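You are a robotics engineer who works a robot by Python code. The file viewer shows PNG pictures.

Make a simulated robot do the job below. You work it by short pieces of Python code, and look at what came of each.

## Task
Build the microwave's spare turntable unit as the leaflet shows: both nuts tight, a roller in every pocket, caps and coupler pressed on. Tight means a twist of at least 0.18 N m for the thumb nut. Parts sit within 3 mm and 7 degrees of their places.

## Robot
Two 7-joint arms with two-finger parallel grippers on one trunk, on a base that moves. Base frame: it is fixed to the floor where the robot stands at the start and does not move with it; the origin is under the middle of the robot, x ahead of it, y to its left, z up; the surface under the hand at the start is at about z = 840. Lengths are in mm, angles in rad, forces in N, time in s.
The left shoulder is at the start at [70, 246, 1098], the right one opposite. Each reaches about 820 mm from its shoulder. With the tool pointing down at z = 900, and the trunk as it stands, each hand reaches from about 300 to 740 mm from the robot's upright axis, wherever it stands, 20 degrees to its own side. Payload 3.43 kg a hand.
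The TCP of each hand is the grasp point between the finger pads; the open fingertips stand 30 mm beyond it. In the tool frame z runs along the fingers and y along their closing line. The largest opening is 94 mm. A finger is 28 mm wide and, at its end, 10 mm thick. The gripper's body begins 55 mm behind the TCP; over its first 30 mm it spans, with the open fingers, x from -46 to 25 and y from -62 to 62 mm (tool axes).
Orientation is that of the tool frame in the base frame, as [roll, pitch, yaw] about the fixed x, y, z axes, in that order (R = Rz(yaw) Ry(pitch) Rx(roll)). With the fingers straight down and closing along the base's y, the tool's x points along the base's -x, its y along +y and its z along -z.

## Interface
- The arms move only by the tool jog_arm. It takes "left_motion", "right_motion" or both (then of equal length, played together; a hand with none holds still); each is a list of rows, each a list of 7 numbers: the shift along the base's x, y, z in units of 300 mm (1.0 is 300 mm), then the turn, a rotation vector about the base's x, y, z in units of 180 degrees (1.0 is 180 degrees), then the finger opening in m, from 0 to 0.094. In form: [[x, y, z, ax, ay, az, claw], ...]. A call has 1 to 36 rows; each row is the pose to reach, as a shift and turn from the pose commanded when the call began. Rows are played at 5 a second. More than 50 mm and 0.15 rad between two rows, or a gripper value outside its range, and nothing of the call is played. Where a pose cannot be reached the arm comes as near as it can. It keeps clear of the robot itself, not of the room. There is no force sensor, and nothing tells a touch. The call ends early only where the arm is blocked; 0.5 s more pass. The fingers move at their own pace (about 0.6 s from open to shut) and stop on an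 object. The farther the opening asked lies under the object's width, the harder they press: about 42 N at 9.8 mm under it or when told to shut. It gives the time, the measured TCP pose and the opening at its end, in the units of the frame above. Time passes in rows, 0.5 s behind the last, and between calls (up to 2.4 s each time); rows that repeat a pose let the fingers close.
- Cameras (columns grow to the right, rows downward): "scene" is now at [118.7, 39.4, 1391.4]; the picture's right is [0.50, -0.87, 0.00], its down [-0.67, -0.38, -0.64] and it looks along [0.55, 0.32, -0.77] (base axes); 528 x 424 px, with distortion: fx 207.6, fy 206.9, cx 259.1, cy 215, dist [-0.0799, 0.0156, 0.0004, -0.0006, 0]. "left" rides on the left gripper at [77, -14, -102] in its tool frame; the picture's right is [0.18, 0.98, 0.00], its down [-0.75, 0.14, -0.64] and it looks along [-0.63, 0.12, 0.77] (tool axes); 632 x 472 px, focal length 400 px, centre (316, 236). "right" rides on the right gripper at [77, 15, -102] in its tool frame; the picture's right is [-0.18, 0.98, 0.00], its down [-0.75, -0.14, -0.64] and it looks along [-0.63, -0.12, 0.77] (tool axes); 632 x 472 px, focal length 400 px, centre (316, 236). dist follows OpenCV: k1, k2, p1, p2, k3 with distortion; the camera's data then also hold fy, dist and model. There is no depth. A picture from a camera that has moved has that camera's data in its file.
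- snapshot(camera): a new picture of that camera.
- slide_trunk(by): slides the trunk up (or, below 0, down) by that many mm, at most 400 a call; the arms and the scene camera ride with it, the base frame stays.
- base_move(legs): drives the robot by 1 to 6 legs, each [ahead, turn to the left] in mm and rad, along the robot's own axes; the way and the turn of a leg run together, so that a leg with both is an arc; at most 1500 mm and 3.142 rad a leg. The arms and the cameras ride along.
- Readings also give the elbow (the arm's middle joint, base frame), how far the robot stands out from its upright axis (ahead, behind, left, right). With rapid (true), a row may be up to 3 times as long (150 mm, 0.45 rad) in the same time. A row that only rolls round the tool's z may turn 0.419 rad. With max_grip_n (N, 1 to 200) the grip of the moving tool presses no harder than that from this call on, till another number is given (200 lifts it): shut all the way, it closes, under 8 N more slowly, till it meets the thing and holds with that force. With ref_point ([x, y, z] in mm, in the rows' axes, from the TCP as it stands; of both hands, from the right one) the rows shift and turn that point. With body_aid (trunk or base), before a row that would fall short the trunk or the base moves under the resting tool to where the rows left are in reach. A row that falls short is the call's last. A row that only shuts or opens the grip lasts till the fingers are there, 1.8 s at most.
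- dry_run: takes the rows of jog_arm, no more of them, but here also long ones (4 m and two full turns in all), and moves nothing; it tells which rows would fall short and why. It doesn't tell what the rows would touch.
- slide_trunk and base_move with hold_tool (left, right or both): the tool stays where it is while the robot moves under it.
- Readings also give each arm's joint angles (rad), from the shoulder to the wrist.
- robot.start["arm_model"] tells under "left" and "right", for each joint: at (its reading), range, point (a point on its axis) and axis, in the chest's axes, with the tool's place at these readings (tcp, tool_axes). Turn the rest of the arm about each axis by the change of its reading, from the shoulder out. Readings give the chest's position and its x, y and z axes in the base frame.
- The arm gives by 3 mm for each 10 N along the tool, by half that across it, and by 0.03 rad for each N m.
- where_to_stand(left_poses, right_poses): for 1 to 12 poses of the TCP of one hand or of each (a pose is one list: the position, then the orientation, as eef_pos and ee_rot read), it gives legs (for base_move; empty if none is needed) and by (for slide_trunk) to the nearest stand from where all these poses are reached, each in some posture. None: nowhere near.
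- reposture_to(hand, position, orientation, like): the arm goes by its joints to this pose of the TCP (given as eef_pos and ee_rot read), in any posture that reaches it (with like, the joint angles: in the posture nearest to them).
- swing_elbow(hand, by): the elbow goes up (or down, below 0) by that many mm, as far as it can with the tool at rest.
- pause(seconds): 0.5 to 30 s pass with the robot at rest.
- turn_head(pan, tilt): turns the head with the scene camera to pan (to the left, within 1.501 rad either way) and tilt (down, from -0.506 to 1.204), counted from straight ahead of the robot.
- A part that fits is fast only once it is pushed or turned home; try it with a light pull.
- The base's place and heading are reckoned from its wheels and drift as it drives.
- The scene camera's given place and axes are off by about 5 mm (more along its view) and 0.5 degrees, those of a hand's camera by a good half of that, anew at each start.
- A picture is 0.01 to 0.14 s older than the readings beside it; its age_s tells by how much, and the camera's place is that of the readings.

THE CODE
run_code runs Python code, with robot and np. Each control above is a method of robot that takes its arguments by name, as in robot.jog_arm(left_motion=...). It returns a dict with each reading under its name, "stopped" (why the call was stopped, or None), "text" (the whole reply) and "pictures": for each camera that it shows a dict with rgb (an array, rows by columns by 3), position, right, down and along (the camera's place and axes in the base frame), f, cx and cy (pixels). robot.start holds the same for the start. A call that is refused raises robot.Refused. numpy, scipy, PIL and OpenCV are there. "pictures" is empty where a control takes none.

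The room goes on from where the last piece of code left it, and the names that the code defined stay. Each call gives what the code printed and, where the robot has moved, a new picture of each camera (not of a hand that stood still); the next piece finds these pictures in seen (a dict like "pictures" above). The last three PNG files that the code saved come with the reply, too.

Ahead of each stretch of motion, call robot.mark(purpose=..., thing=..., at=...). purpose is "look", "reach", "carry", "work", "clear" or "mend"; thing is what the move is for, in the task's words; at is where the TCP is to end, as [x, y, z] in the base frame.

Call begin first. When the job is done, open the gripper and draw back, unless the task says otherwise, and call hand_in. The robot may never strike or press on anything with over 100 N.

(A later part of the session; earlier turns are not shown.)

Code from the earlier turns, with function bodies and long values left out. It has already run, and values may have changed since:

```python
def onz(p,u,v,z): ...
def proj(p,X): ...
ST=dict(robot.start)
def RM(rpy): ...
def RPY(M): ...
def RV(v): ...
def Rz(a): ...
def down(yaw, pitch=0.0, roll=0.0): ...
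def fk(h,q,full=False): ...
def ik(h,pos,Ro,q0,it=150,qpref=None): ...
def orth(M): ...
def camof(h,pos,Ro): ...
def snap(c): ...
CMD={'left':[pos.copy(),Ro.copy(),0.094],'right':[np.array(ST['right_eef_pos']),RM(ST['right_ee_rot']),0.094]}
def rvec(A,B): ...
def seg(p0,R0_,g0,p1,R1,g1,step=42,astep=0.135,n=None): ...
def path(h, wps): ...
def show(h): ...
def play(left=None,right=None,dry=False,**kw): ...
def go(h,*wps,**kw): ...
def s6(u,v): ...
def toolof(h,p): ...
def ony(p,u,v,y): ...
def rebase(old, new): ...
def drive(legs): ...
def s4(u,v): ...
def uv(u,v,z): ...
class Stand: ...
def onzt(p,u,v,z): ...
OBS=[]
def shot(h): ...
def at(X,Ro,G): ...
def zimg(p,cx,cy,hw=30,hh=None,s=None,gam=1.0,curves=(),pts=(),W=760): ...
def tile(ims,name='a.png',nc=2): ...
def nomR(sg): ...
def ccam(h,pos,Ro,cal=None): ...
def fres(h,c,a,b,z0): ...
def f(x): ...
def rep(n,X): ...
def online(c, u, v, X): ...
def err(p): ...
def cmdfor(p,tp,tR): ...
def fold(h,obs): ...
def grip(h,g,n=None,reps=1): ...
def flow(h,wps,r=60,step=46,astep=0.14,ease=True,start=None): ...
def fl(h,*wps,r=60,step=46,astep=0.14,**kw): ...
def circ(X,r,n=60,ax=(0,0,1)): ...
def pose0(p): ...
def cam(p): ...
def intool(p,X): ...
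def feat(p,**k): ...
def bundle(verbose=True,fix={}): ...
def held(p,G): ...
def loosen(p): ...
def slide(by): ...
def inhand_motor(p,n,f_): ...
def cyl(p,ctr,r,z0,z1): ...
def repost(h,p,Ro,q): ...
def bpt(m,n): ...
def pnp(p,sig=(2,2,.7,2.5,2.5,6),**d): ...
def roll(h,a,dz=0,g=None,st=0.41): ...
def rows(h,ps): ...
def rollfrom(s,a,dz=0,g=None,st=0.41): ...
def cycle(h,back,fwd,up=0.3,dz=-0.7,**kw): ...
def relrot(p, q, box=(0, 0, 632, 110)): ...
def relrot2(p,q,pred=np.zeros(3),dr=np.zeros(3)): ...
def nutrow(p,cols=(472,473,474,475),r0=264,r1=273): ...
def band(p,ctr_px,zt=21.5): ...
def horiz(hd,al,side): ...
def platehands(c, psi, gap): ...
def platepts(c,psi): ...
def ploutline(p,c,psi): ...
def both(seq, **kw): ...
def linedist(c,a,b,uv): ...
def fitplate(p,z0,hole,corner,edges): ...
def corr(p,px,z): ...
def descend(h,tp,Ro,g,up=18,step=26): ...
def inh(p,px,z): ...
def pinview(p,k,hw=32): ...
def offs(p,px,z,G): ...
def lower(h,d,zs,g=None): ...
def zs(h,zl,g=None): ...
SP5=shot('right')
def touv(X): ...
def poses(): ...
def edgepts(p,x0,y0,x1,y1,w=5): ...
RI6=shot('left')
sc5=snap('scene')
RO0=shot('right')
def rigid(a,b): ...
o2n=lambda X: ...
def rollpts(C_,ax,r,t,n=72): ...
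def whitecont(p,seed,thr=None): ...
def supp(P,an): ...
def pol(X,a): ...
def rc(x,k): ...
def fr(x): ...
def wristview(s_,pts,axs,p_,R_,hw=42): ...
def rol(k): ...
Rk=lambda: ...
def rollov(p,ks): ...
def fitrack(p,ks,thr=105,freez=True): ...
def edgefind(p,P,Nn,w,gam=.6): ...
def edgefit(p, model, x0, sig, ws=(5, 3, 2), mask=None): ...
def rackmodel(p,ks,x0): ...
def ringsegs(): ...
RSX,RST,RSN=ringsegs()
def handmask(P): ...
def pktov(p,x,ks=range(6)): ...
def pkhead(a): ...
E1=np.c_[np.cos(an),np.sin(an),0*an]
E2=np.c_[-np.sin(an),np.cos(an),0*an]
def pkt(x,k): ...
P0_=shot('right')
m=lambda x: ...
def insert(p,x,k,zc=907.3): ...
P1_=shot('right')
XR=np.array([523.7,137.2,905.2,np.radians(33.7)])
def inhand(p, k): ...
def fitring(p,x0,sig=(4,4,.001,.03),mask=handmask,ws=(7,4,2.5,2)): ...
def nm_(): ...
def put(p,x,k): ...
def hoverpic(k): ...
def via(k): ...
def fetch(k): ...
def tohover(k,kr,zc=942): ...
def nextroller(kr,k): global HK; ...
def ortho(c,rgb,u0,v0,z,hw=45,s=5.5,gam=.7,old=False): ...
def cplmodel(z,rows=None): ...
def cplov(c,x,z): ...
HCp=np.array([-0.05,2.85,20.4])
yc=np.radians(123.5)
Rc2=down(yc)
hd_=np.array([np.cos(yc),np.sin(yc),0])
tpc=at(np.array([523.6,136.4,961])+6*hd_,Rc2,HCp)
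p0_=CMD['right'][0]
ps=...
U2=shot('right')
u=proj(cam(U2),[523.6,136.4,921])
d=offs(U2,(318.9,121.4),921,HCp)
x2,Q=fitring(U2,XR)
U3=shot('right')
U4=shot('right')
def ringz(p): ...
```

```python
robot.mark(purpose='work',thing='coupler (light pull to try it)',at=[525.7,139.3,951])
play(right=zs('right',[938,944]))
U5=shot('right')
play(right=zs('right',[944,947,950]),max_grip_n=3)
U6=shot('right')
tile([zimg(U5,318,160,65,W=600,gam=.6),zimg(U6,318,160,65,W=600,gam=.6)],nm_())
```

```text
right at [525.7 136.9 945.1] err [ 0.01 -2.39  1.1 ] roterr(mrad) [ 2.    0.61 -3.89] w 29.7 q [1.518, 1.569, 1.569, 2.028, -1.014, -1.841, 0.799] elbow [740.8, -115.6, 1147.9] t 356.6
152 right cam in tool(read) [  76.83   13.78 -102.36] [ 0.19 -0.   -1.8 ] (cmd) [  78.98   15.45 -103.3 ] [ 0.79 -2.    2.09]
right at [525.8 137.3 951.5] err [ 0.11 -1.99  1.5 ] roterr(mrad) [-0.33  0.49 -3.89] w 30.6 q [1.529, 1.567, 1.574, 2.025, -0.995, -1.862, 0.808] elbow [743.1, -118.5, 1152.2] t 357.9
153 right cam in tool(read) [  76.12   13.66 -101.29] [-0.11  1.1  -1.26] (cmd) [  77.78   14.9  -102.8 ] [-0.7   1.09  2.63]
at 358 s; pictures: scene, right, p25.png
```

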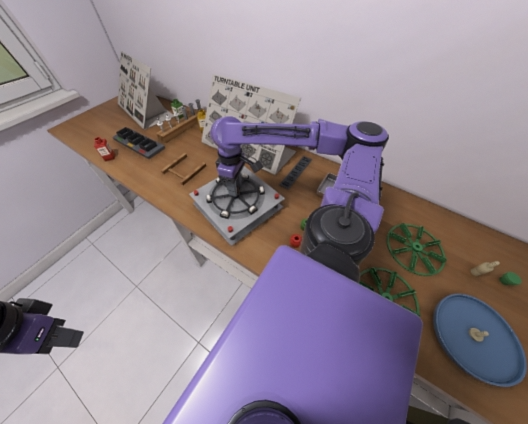

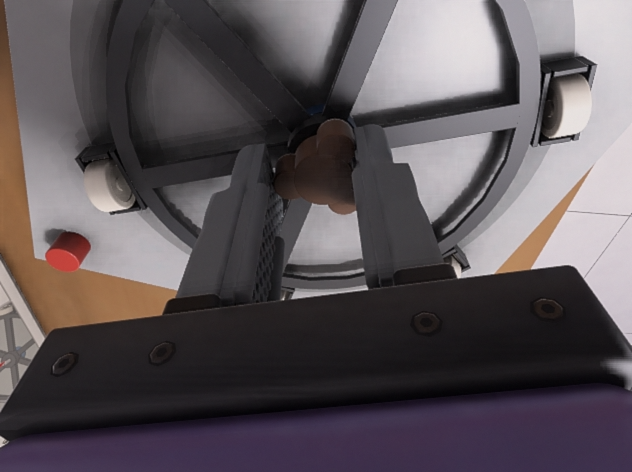

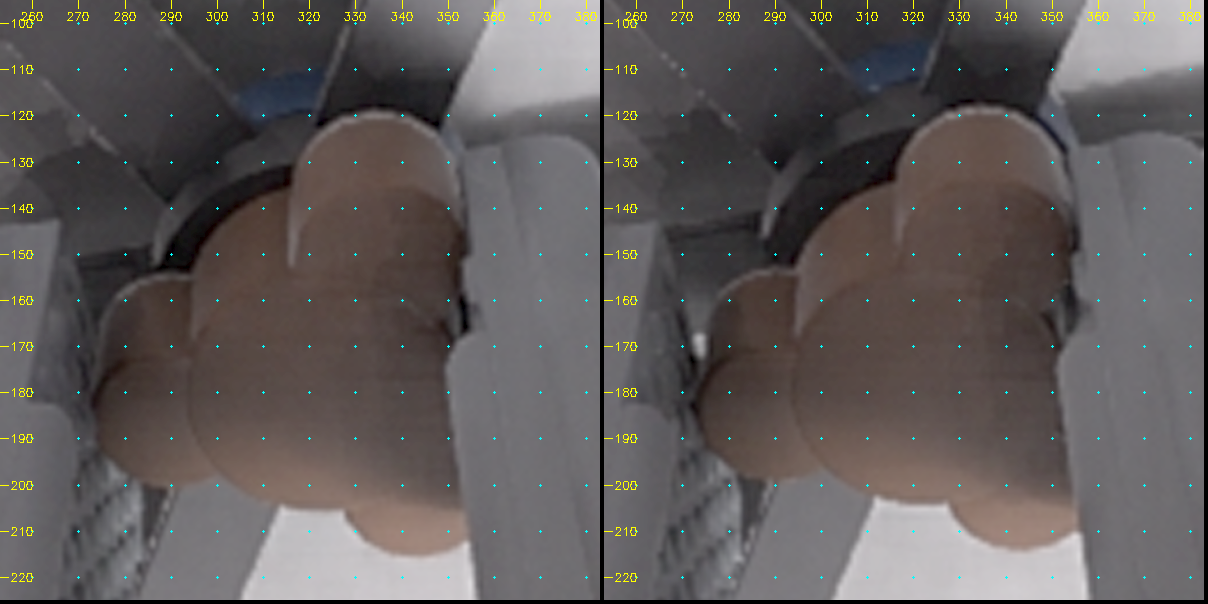

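```python
def ringfree(p):
    c=cam(p);x0=np.r_[XR[:2],905.2,XR[3]]
    # spokes' far edges, pockets' outer edges, plus the track's outer circle on the plate
    X=x0[:3]+RSX@Rz(x0[3]).T;Nw=RSN@Rz(x0[3]).T;ok=((X-c['position'])*Nw).sum(1)>3
    return ok
for nm,p in[('U2',U2),('U3',U3),('U4',U4),('U5',U5),('U6',U6)]:
    t,Rt=pose0(p)
    if nm=='U4': p['fit']=(p['cp']+[0,0,13],Rt);t=p['fit'][0]
    x_,Q=edgefit(p,lambda x:(x[:3]+E1*98.7,E2),np.array([524,136.5,895.5]),[5,5,20],ws=(7,4,2),mask=lambda P:handmask(P)&((P[:,0]<200)|(P[:,0]>450)))
    print(nm,'tcp z',t[2].round(1),'coupler top above plate',(held(p,HCp)[2]-x_[2]).round(2),'lateral',(held(p,HCp)-x_)[:2].round(2))
for p,tip,hubc in[(P0_,(545.7,103.3),(536.3,94))]:
    c=cam(p);T_=onz(c,*tip,921);print(online(c,*hubc,T_))
tile([zimg(P1_,572,122,45,W=560,gam=.8),zimg(SP5,318,185,40,W=560,gam=.8),zimg(RI6,351,85,30,W=560,gam=.8),zimg(RO0,95,175,50,W=560,gam=.9),zimg(RO0,130,250,40,W=560,gam=.9),zimg(OBS[137],578,128,40,W=560,gam=.8)],nm_(),3)
```

```text
edgefit [524.894, 136.584, 895.893] n 35 med px 0.08
U2 tcp z 981.9 coupler top above plate 65.61 lateral [-4.26  4.44]
edgefit [524.546, 135.854, 895.515] n 42 med px 0.21
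U3 tcp z 949.0 coupler top above plate 33.11 lateral [-1.27  1.82]
edgefit [524.811, 136.363, 895.494] n 41 med px 0.17
U4 tcp z 944.8 coupler top above plate 28.9 lateral [-1.55  1.48]
edgefit [524.973, 135.658, 895.16] n 39 med px 0.17
U5 tcp z 944.5 coupler top above plate 28.97 lateral [-1.5   1.39]
edgefit [524.745, 135.654, 895.306] n 43 med px 0.17
U6 tcp z 950.5 coupler top above plate 34.76 lateral [-1.27  1.63]
[523.38 136.13 911.58]
at 358 s; pictures: p26.png
```

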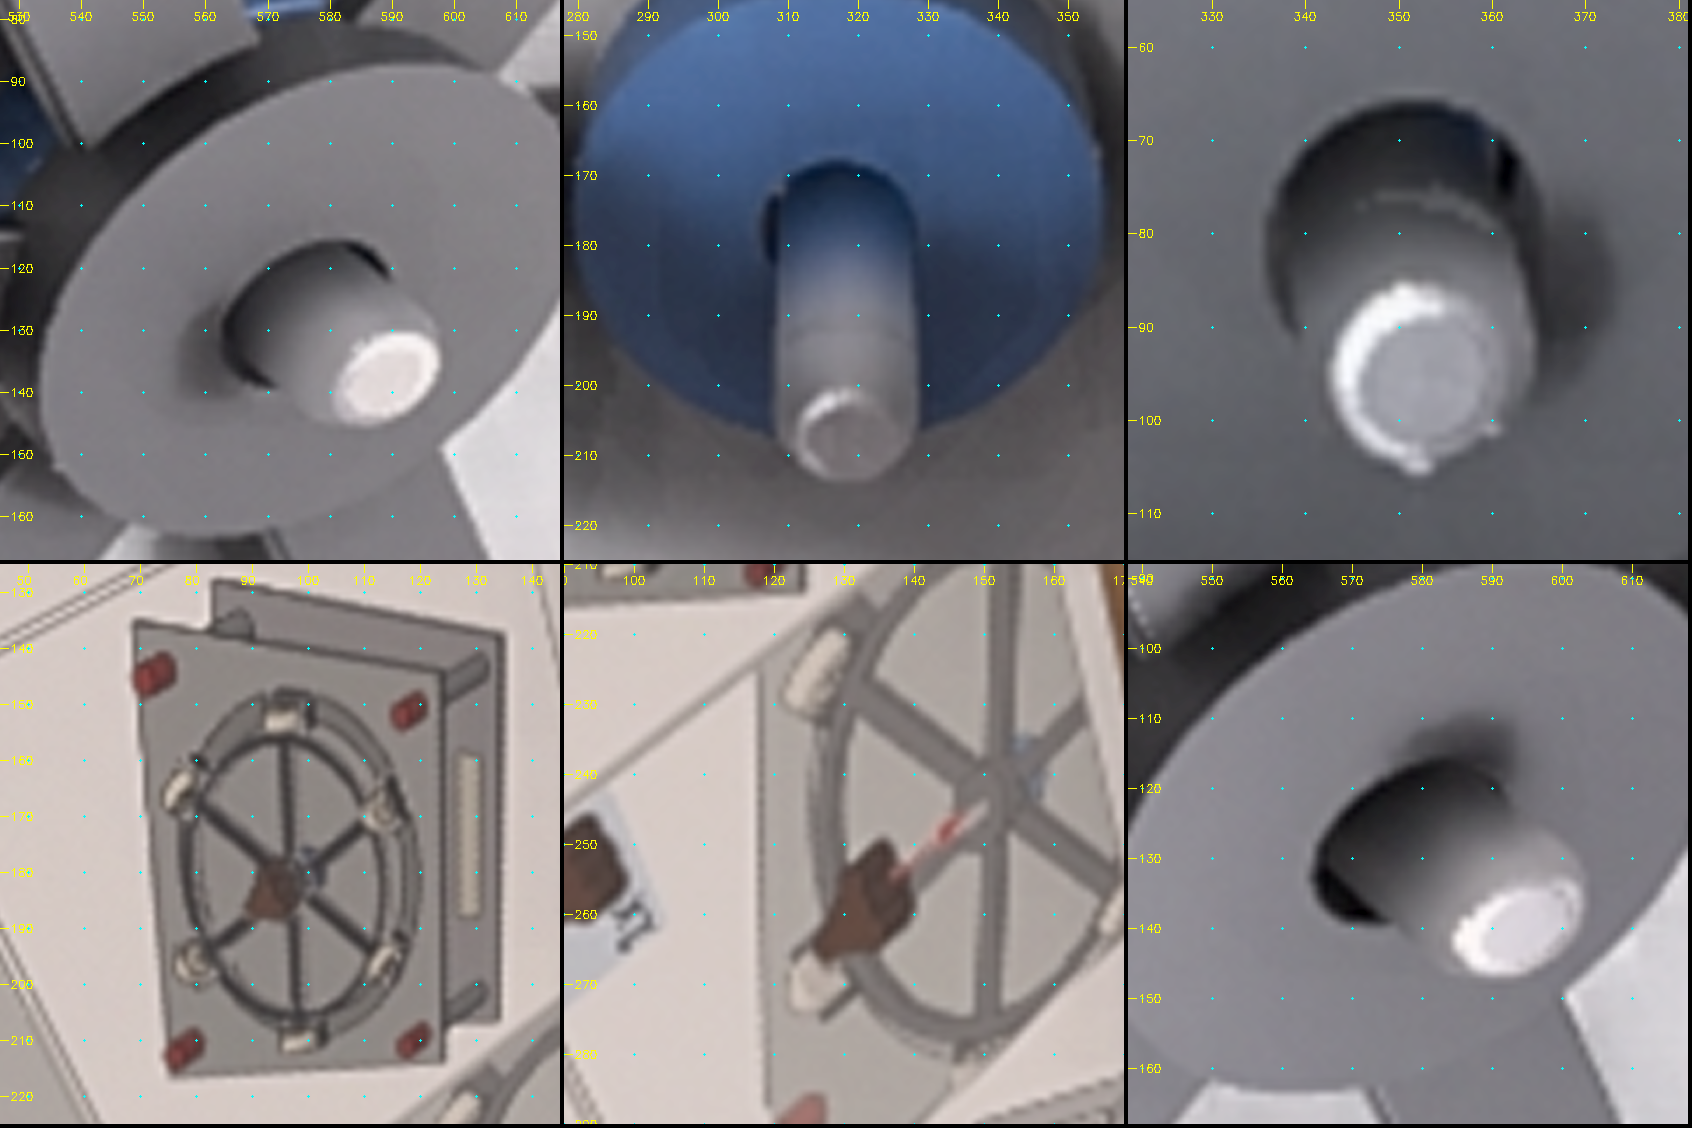

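```python
robot.mark(purpose='mend',thing='coupler (press home again)',at=[525.7,139.3,944])
play(right=zs('right',[950,950,945,939,933,928.5,928.5,928.5]),max_grip_n=42)
U7=shot('right');U7['fit']=(U7['cp']+[0,0,U7['rp'][2]-U7['cp'][2]-.7],pose0(U7)[1])
def plateof(p):
    x_,Q=edgefit(p,lambda x:(x[:3]+E1*98.7,E2),np.array([524,136.5,895.5]),[5,5,20],ws=(7,4,2),mask=lambda P:handmask(P)&((P[:,0]<200)|(P[:,0]>450)));return x_
x_=plateof(U7);print('tcp above plate',U7['fit'][0][2]-x_[2],'(was',U4['fit'][0][2]-895.49,')')
tile([zimg(U4,318,160,65,W=600,gam=.6),zimg(U7,318,160,65,W=600,gam=.6)],nm_())
```

```text
right at [524.3 137.6 945.7] err [-1.39 -1.69 17.2 ] roterr(mrad) [15.88  4.99 -0.93] w 29.8 q [1.522, 1.569, 1.557, 2.021, -1.033, -1.815, 0.78] elbow [743.1, -118.5, 1152.2] t 359.6
154 right cam in tool(read) [  76.85   13.38 -101.41] [1.58 0.73 0.85] (cmd) [  79.09   16.01 -117.3 ] [  6.17 -15.27   1.79]
edgefit [524.987, 136.093, 895.879] n 44 med px 0.17
tcp above plate 49.121332940745106 (was 49.309999999999945 )
at 360 s; pictures: scene, right, left, p27.png
```

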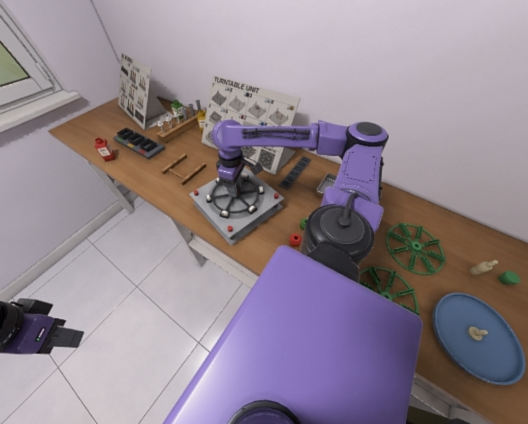

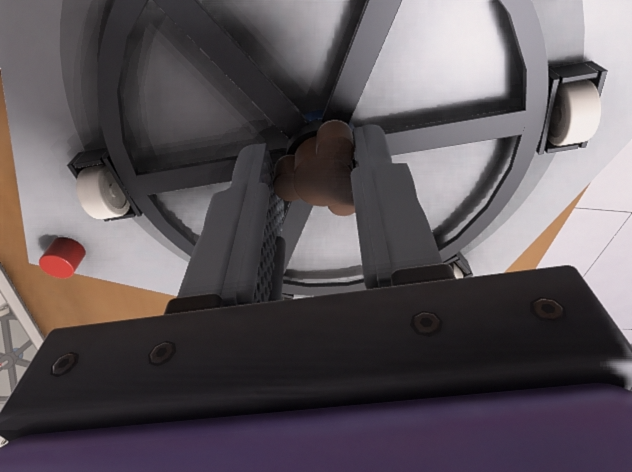

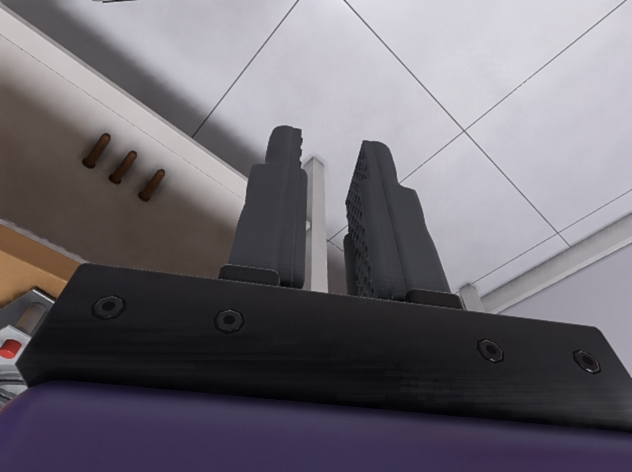

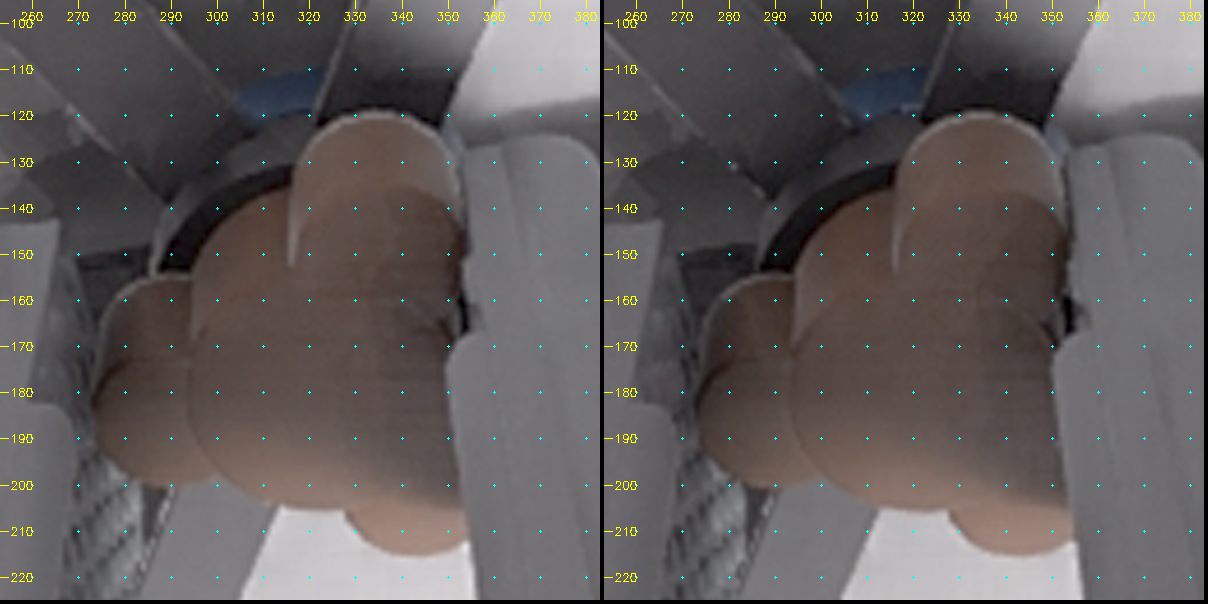

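```python
robot.mark(purpose='work',thing='coupler (light pull to try it)',at=[525.7,139.3,949])
play(right=zs('right',[936,943.7]))
play(right=zs('right',[943.7,943.7,943.7]),max_grip_n=1)
U8=shot('right')
play(right=zs('right',[946,948.5]))
U9=shot('right')
tile([zimg(U8,318,160,65,W=600,gam=.6),zimg(U9,318,160,65,W=600,gam=.6)],nm_())
```

```text
right at [524.3 137.9 945.4] err [-1.39 -1.39  1.7 ] roterr(mrad) [10.06  4.73 -1.9 ] w 29.5 q [1.531, 1.573, 1.555, 2.032, -1.023, -1.827, 0.791] elbow [745.4, -119.8, 1149.4] t 360.4
right at [524.3 138.1 945.4] err [-1.39 -1.19  1.7 ] roterr(mrad) [-1.15  3.55 -0.89] w 30.3 q [1.531, 1.567, 1.553, 2.025, -1.014, -1.838, 0.794] elbow [743.7, -114.4, 1152.2] t 361.4
155 right cam in tool(read) [  77.09   14.69 -101.73] [ 2.22 -0.29 -0.19] (cmd) [  77.4    16.21 -103.4 ] [-1.37 -1.29  0.7 ]
right at [524.7 139.1 948.5] err [-0.99 -0.19  0.  ] roterr(mrad) [-1.07 -3.82 -0.89] w 31.1 q [1.538, 1.566, 1.557, 2.028, -1.007, -1.854, 0.805] elbow [742.0, -117.7, 1152.7] t 362.6
156 right cam in tool(read) [  77.47   14.28 -101.01] [-0.77 -2.05 -0.84] (cmd) [  76.76   15.54 -101.2 ] [1.83 0.95 0.05]
at 363 s; pictures: scene, left, p28.png
```

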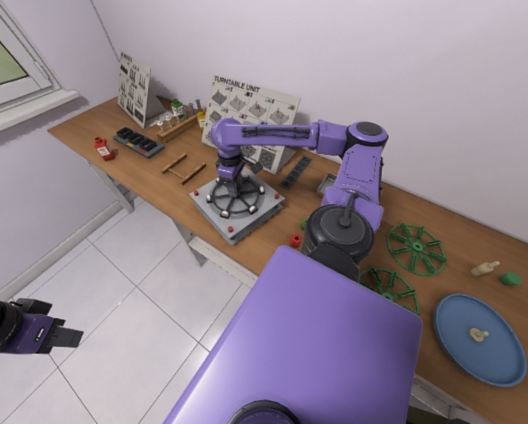

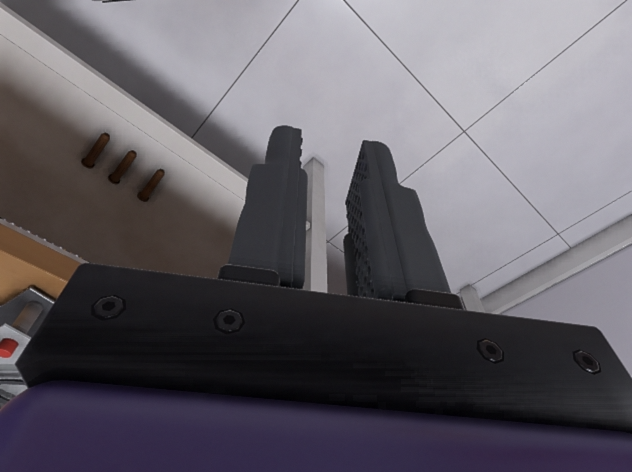

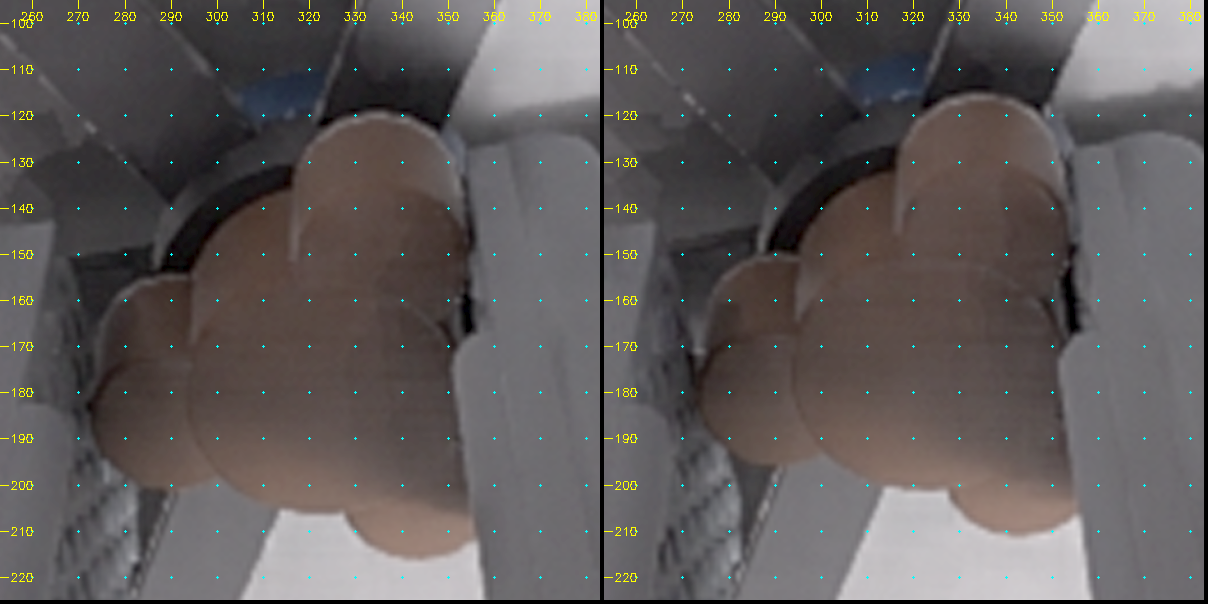

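```python
robot.mark(purpose='clear',thing='coupler',at=[572,64,1090])
play(right=[(CMD['right'][0],Rc2,.048)],max_grip_n=200)
fl('right',dict(p=CMD['right'][0]+[0,0,45],g=.06,r=22),dict(p=[572,64,1090],g=.094))
F1=shot('right');scF=snap('scene')
tile([zimg(F1,316,150,200,150,W=1200,gam=.8)],nm_())
tile([zimg(scF,238,200,52,W=760,gam=.9),zimg(sc5,238,200,52,W=760,gam=.9)],nm_())
```

```text
right at [525.  138.7 948.8] err [-0.69 -0.59  0.3 ] roterr(mrad) [ 0.6  -2.71 -0.89] w 47.9 q [1.539, 1.566, 1.559, 2.026, -1.004, -1.857, 0.806] elbow [742.0, -117.7, 1152.7] t 363.6
right at [ 571.7   61.3 1091.2] err [-0.3 -2.7  1.2] roterr(mrad) [ 8.1   2.25 -0.9 ] w 94.2 q [1.724, 1.801, 1.847, 2.194, -0.368, -2.494, 1.162] elbow [765.0, -182.5, 1157.0] t 365.2
157 right cam in tool(read) [  73.96   13.54 -102.13] [0.09 1.64 0.22] (cmd) [  76.85   15.61 -102.7 ] [ 2.68 -6.36  1.12]
at 365 s; pictures: scene, right, p29.png, p30.png
```

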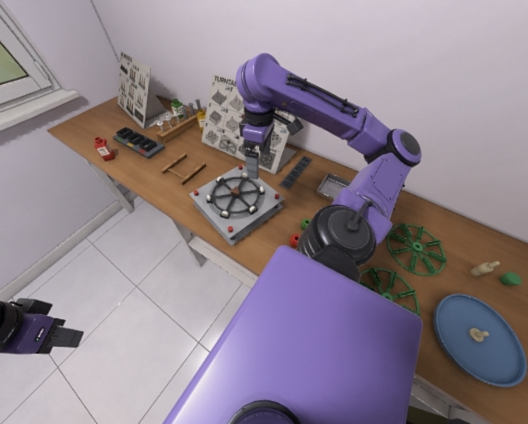

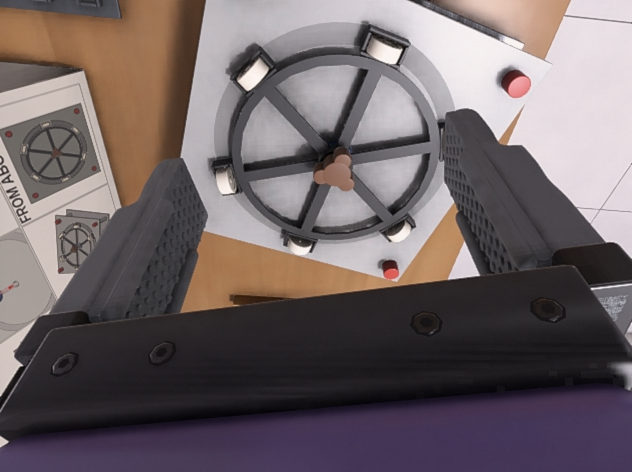

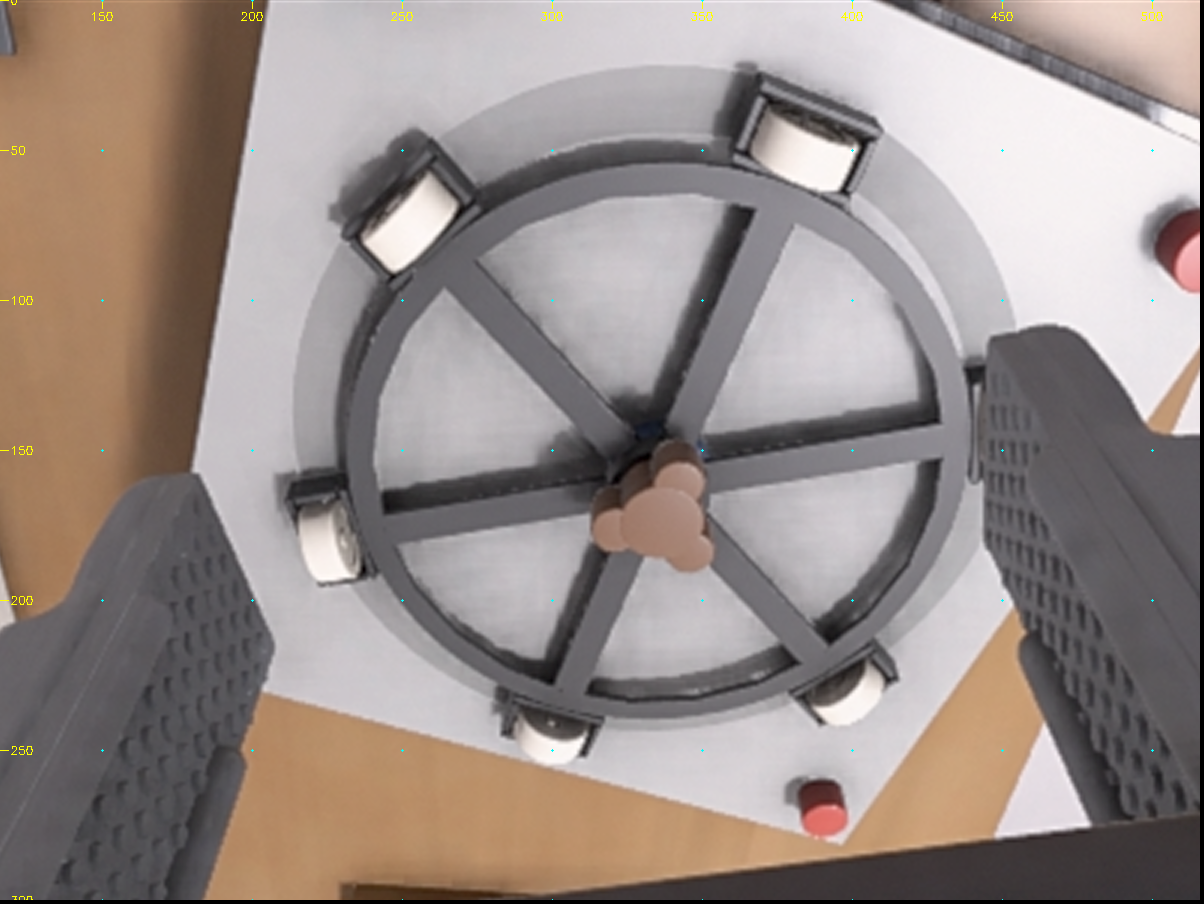

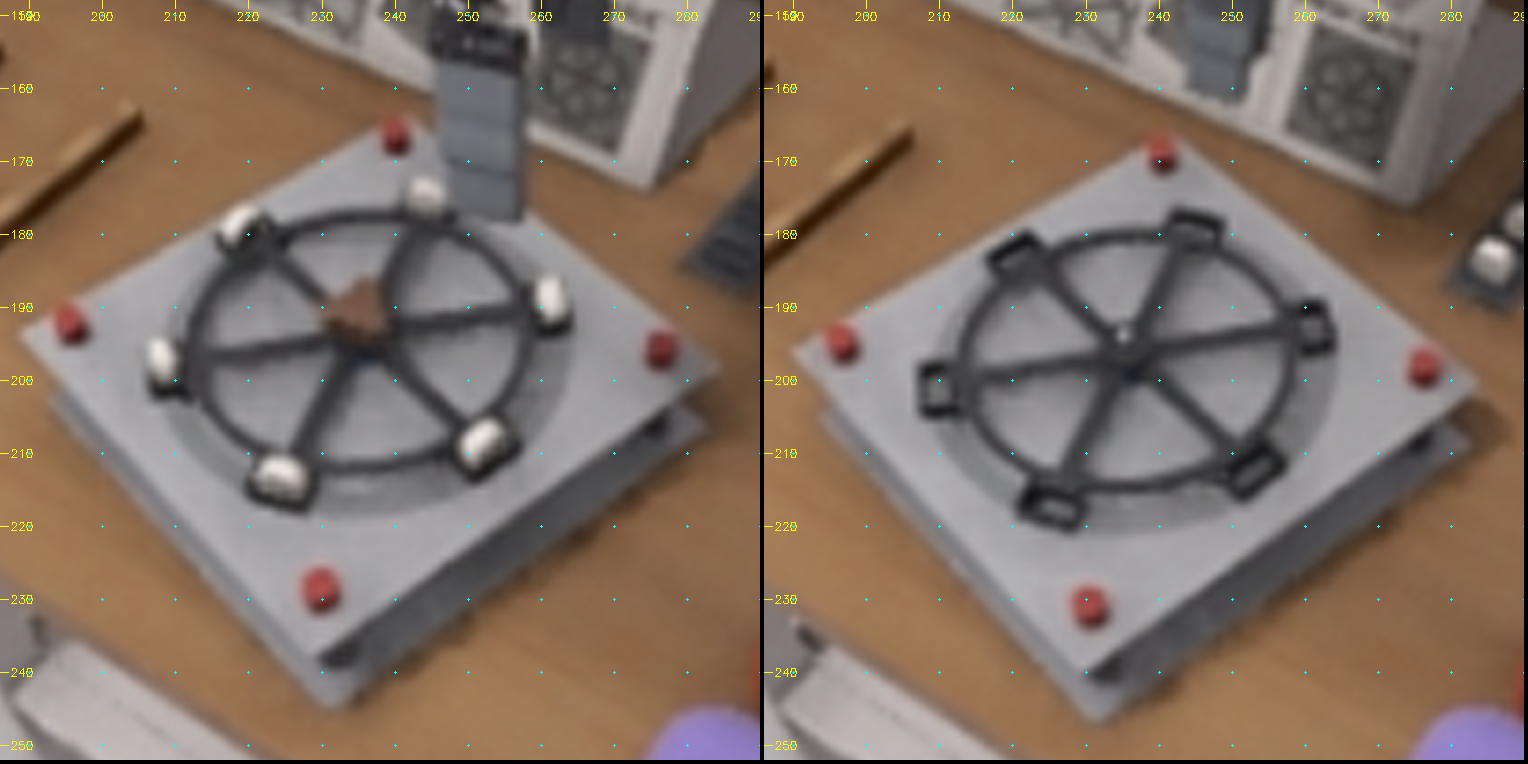

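```python
c=cam(F1)
fm=lambda P:(P[:,1]<275)&(P[:,0]>205)&(P[:,0]<438)
xp,Q=edgefit(F1,lambda x:(x[:3]+E1*98.7,E2),np.array([524,136.5,895.5]),[5,5,20],ws=(6,4,2),mask=fm)
xr_,Q=fitring(F1,np.r_[XR[:2],xp[2]+9.7,XR[3]],mask=fm,ws=(5,3,2));print('ring yaw',np.degrees(xr_[3]))
x4,Q=edgefit(F1,cplmodel(xp[2]+29),np.r_[523.5,137.3,yc-np.pi/2,11,12.1,6.3],[3,3,.2,.1,.1,.1],ws=(4,3,2));print('coupler yaw',np.degrees(x4[2]),'off centre',(x4[:2]-xp[:2]).round(1))
cv=cplov(c,x4,xp[2]+29)
for k in range(6):
    C_,a=pkt(xr_,k);cv+=[proj(c,kk) for kk in rollpts([C_[0],C_[1],xp[2]+11],[np.cos(a),np.sin(a),0],11,9.2)]
tile([zimg(F1,*proj(c,pkt(xr_,k)[0]),28,W=400,gam=.8,curves=cv) for k in(0,1,2,4,5)]+[zimg(F1,335,170,28,W=400,gam=.8,curves=cv)],nm_(),3)
for i in(143,137,134,140,146): pass
print(ST['left_width'],ST['right_width'],ST['left_eef_pos'],ST['right_eef_pos'])
```

```text
edgefit [525.327, 134.88, 895.176] n 79 med px 0.12
edgefit [524.319, 136.646, 0.585] n 80 med px 0.18
ring yaw 33.503726505632606
edgefit [523.716, 136.886, 0.586, 10.973, 12.112, 6.299] n 54 med px 0.19
coupler yaw 33.57351759783346 off centre [-1.6  2. ]
20.8 94.2 [19.2, -46.4, 1037.4] [571.7, 61.3, 1091.2]
at 365 s; pictures: p31.png
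```

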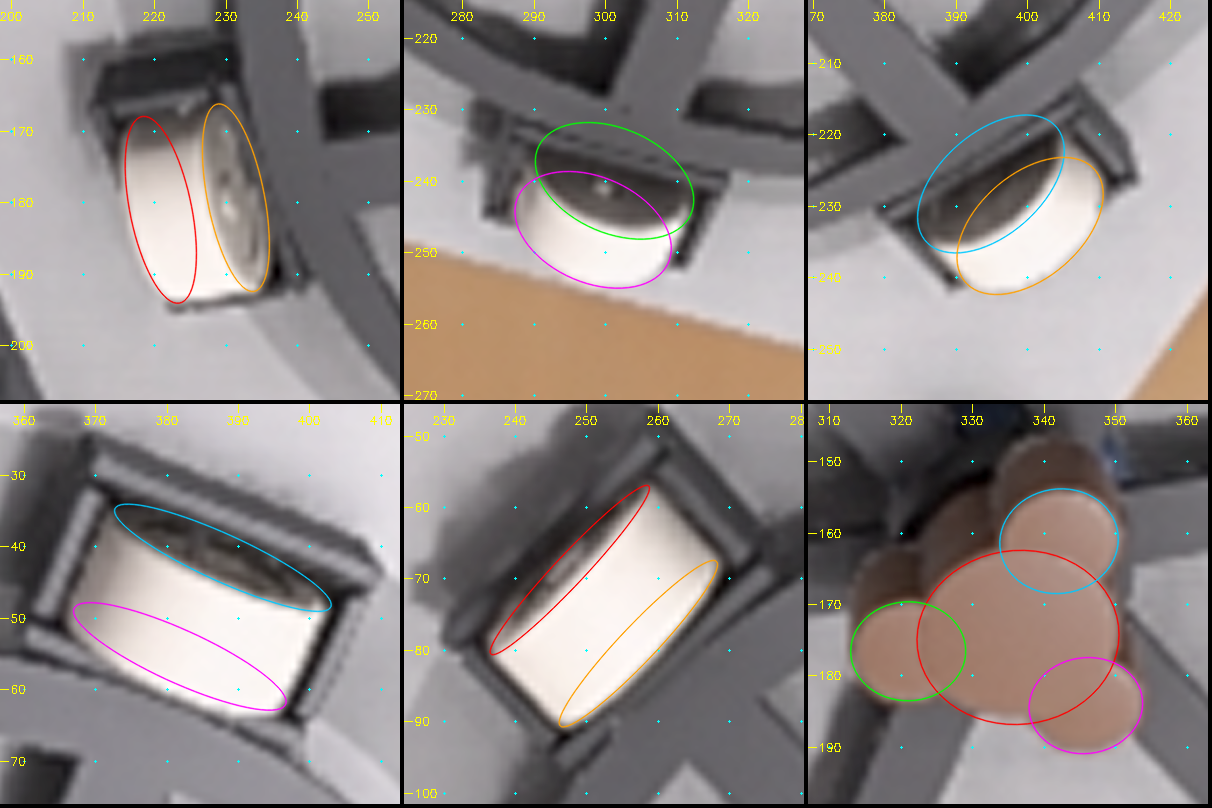

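Request:
hand_in()

```text
Handed in.
```

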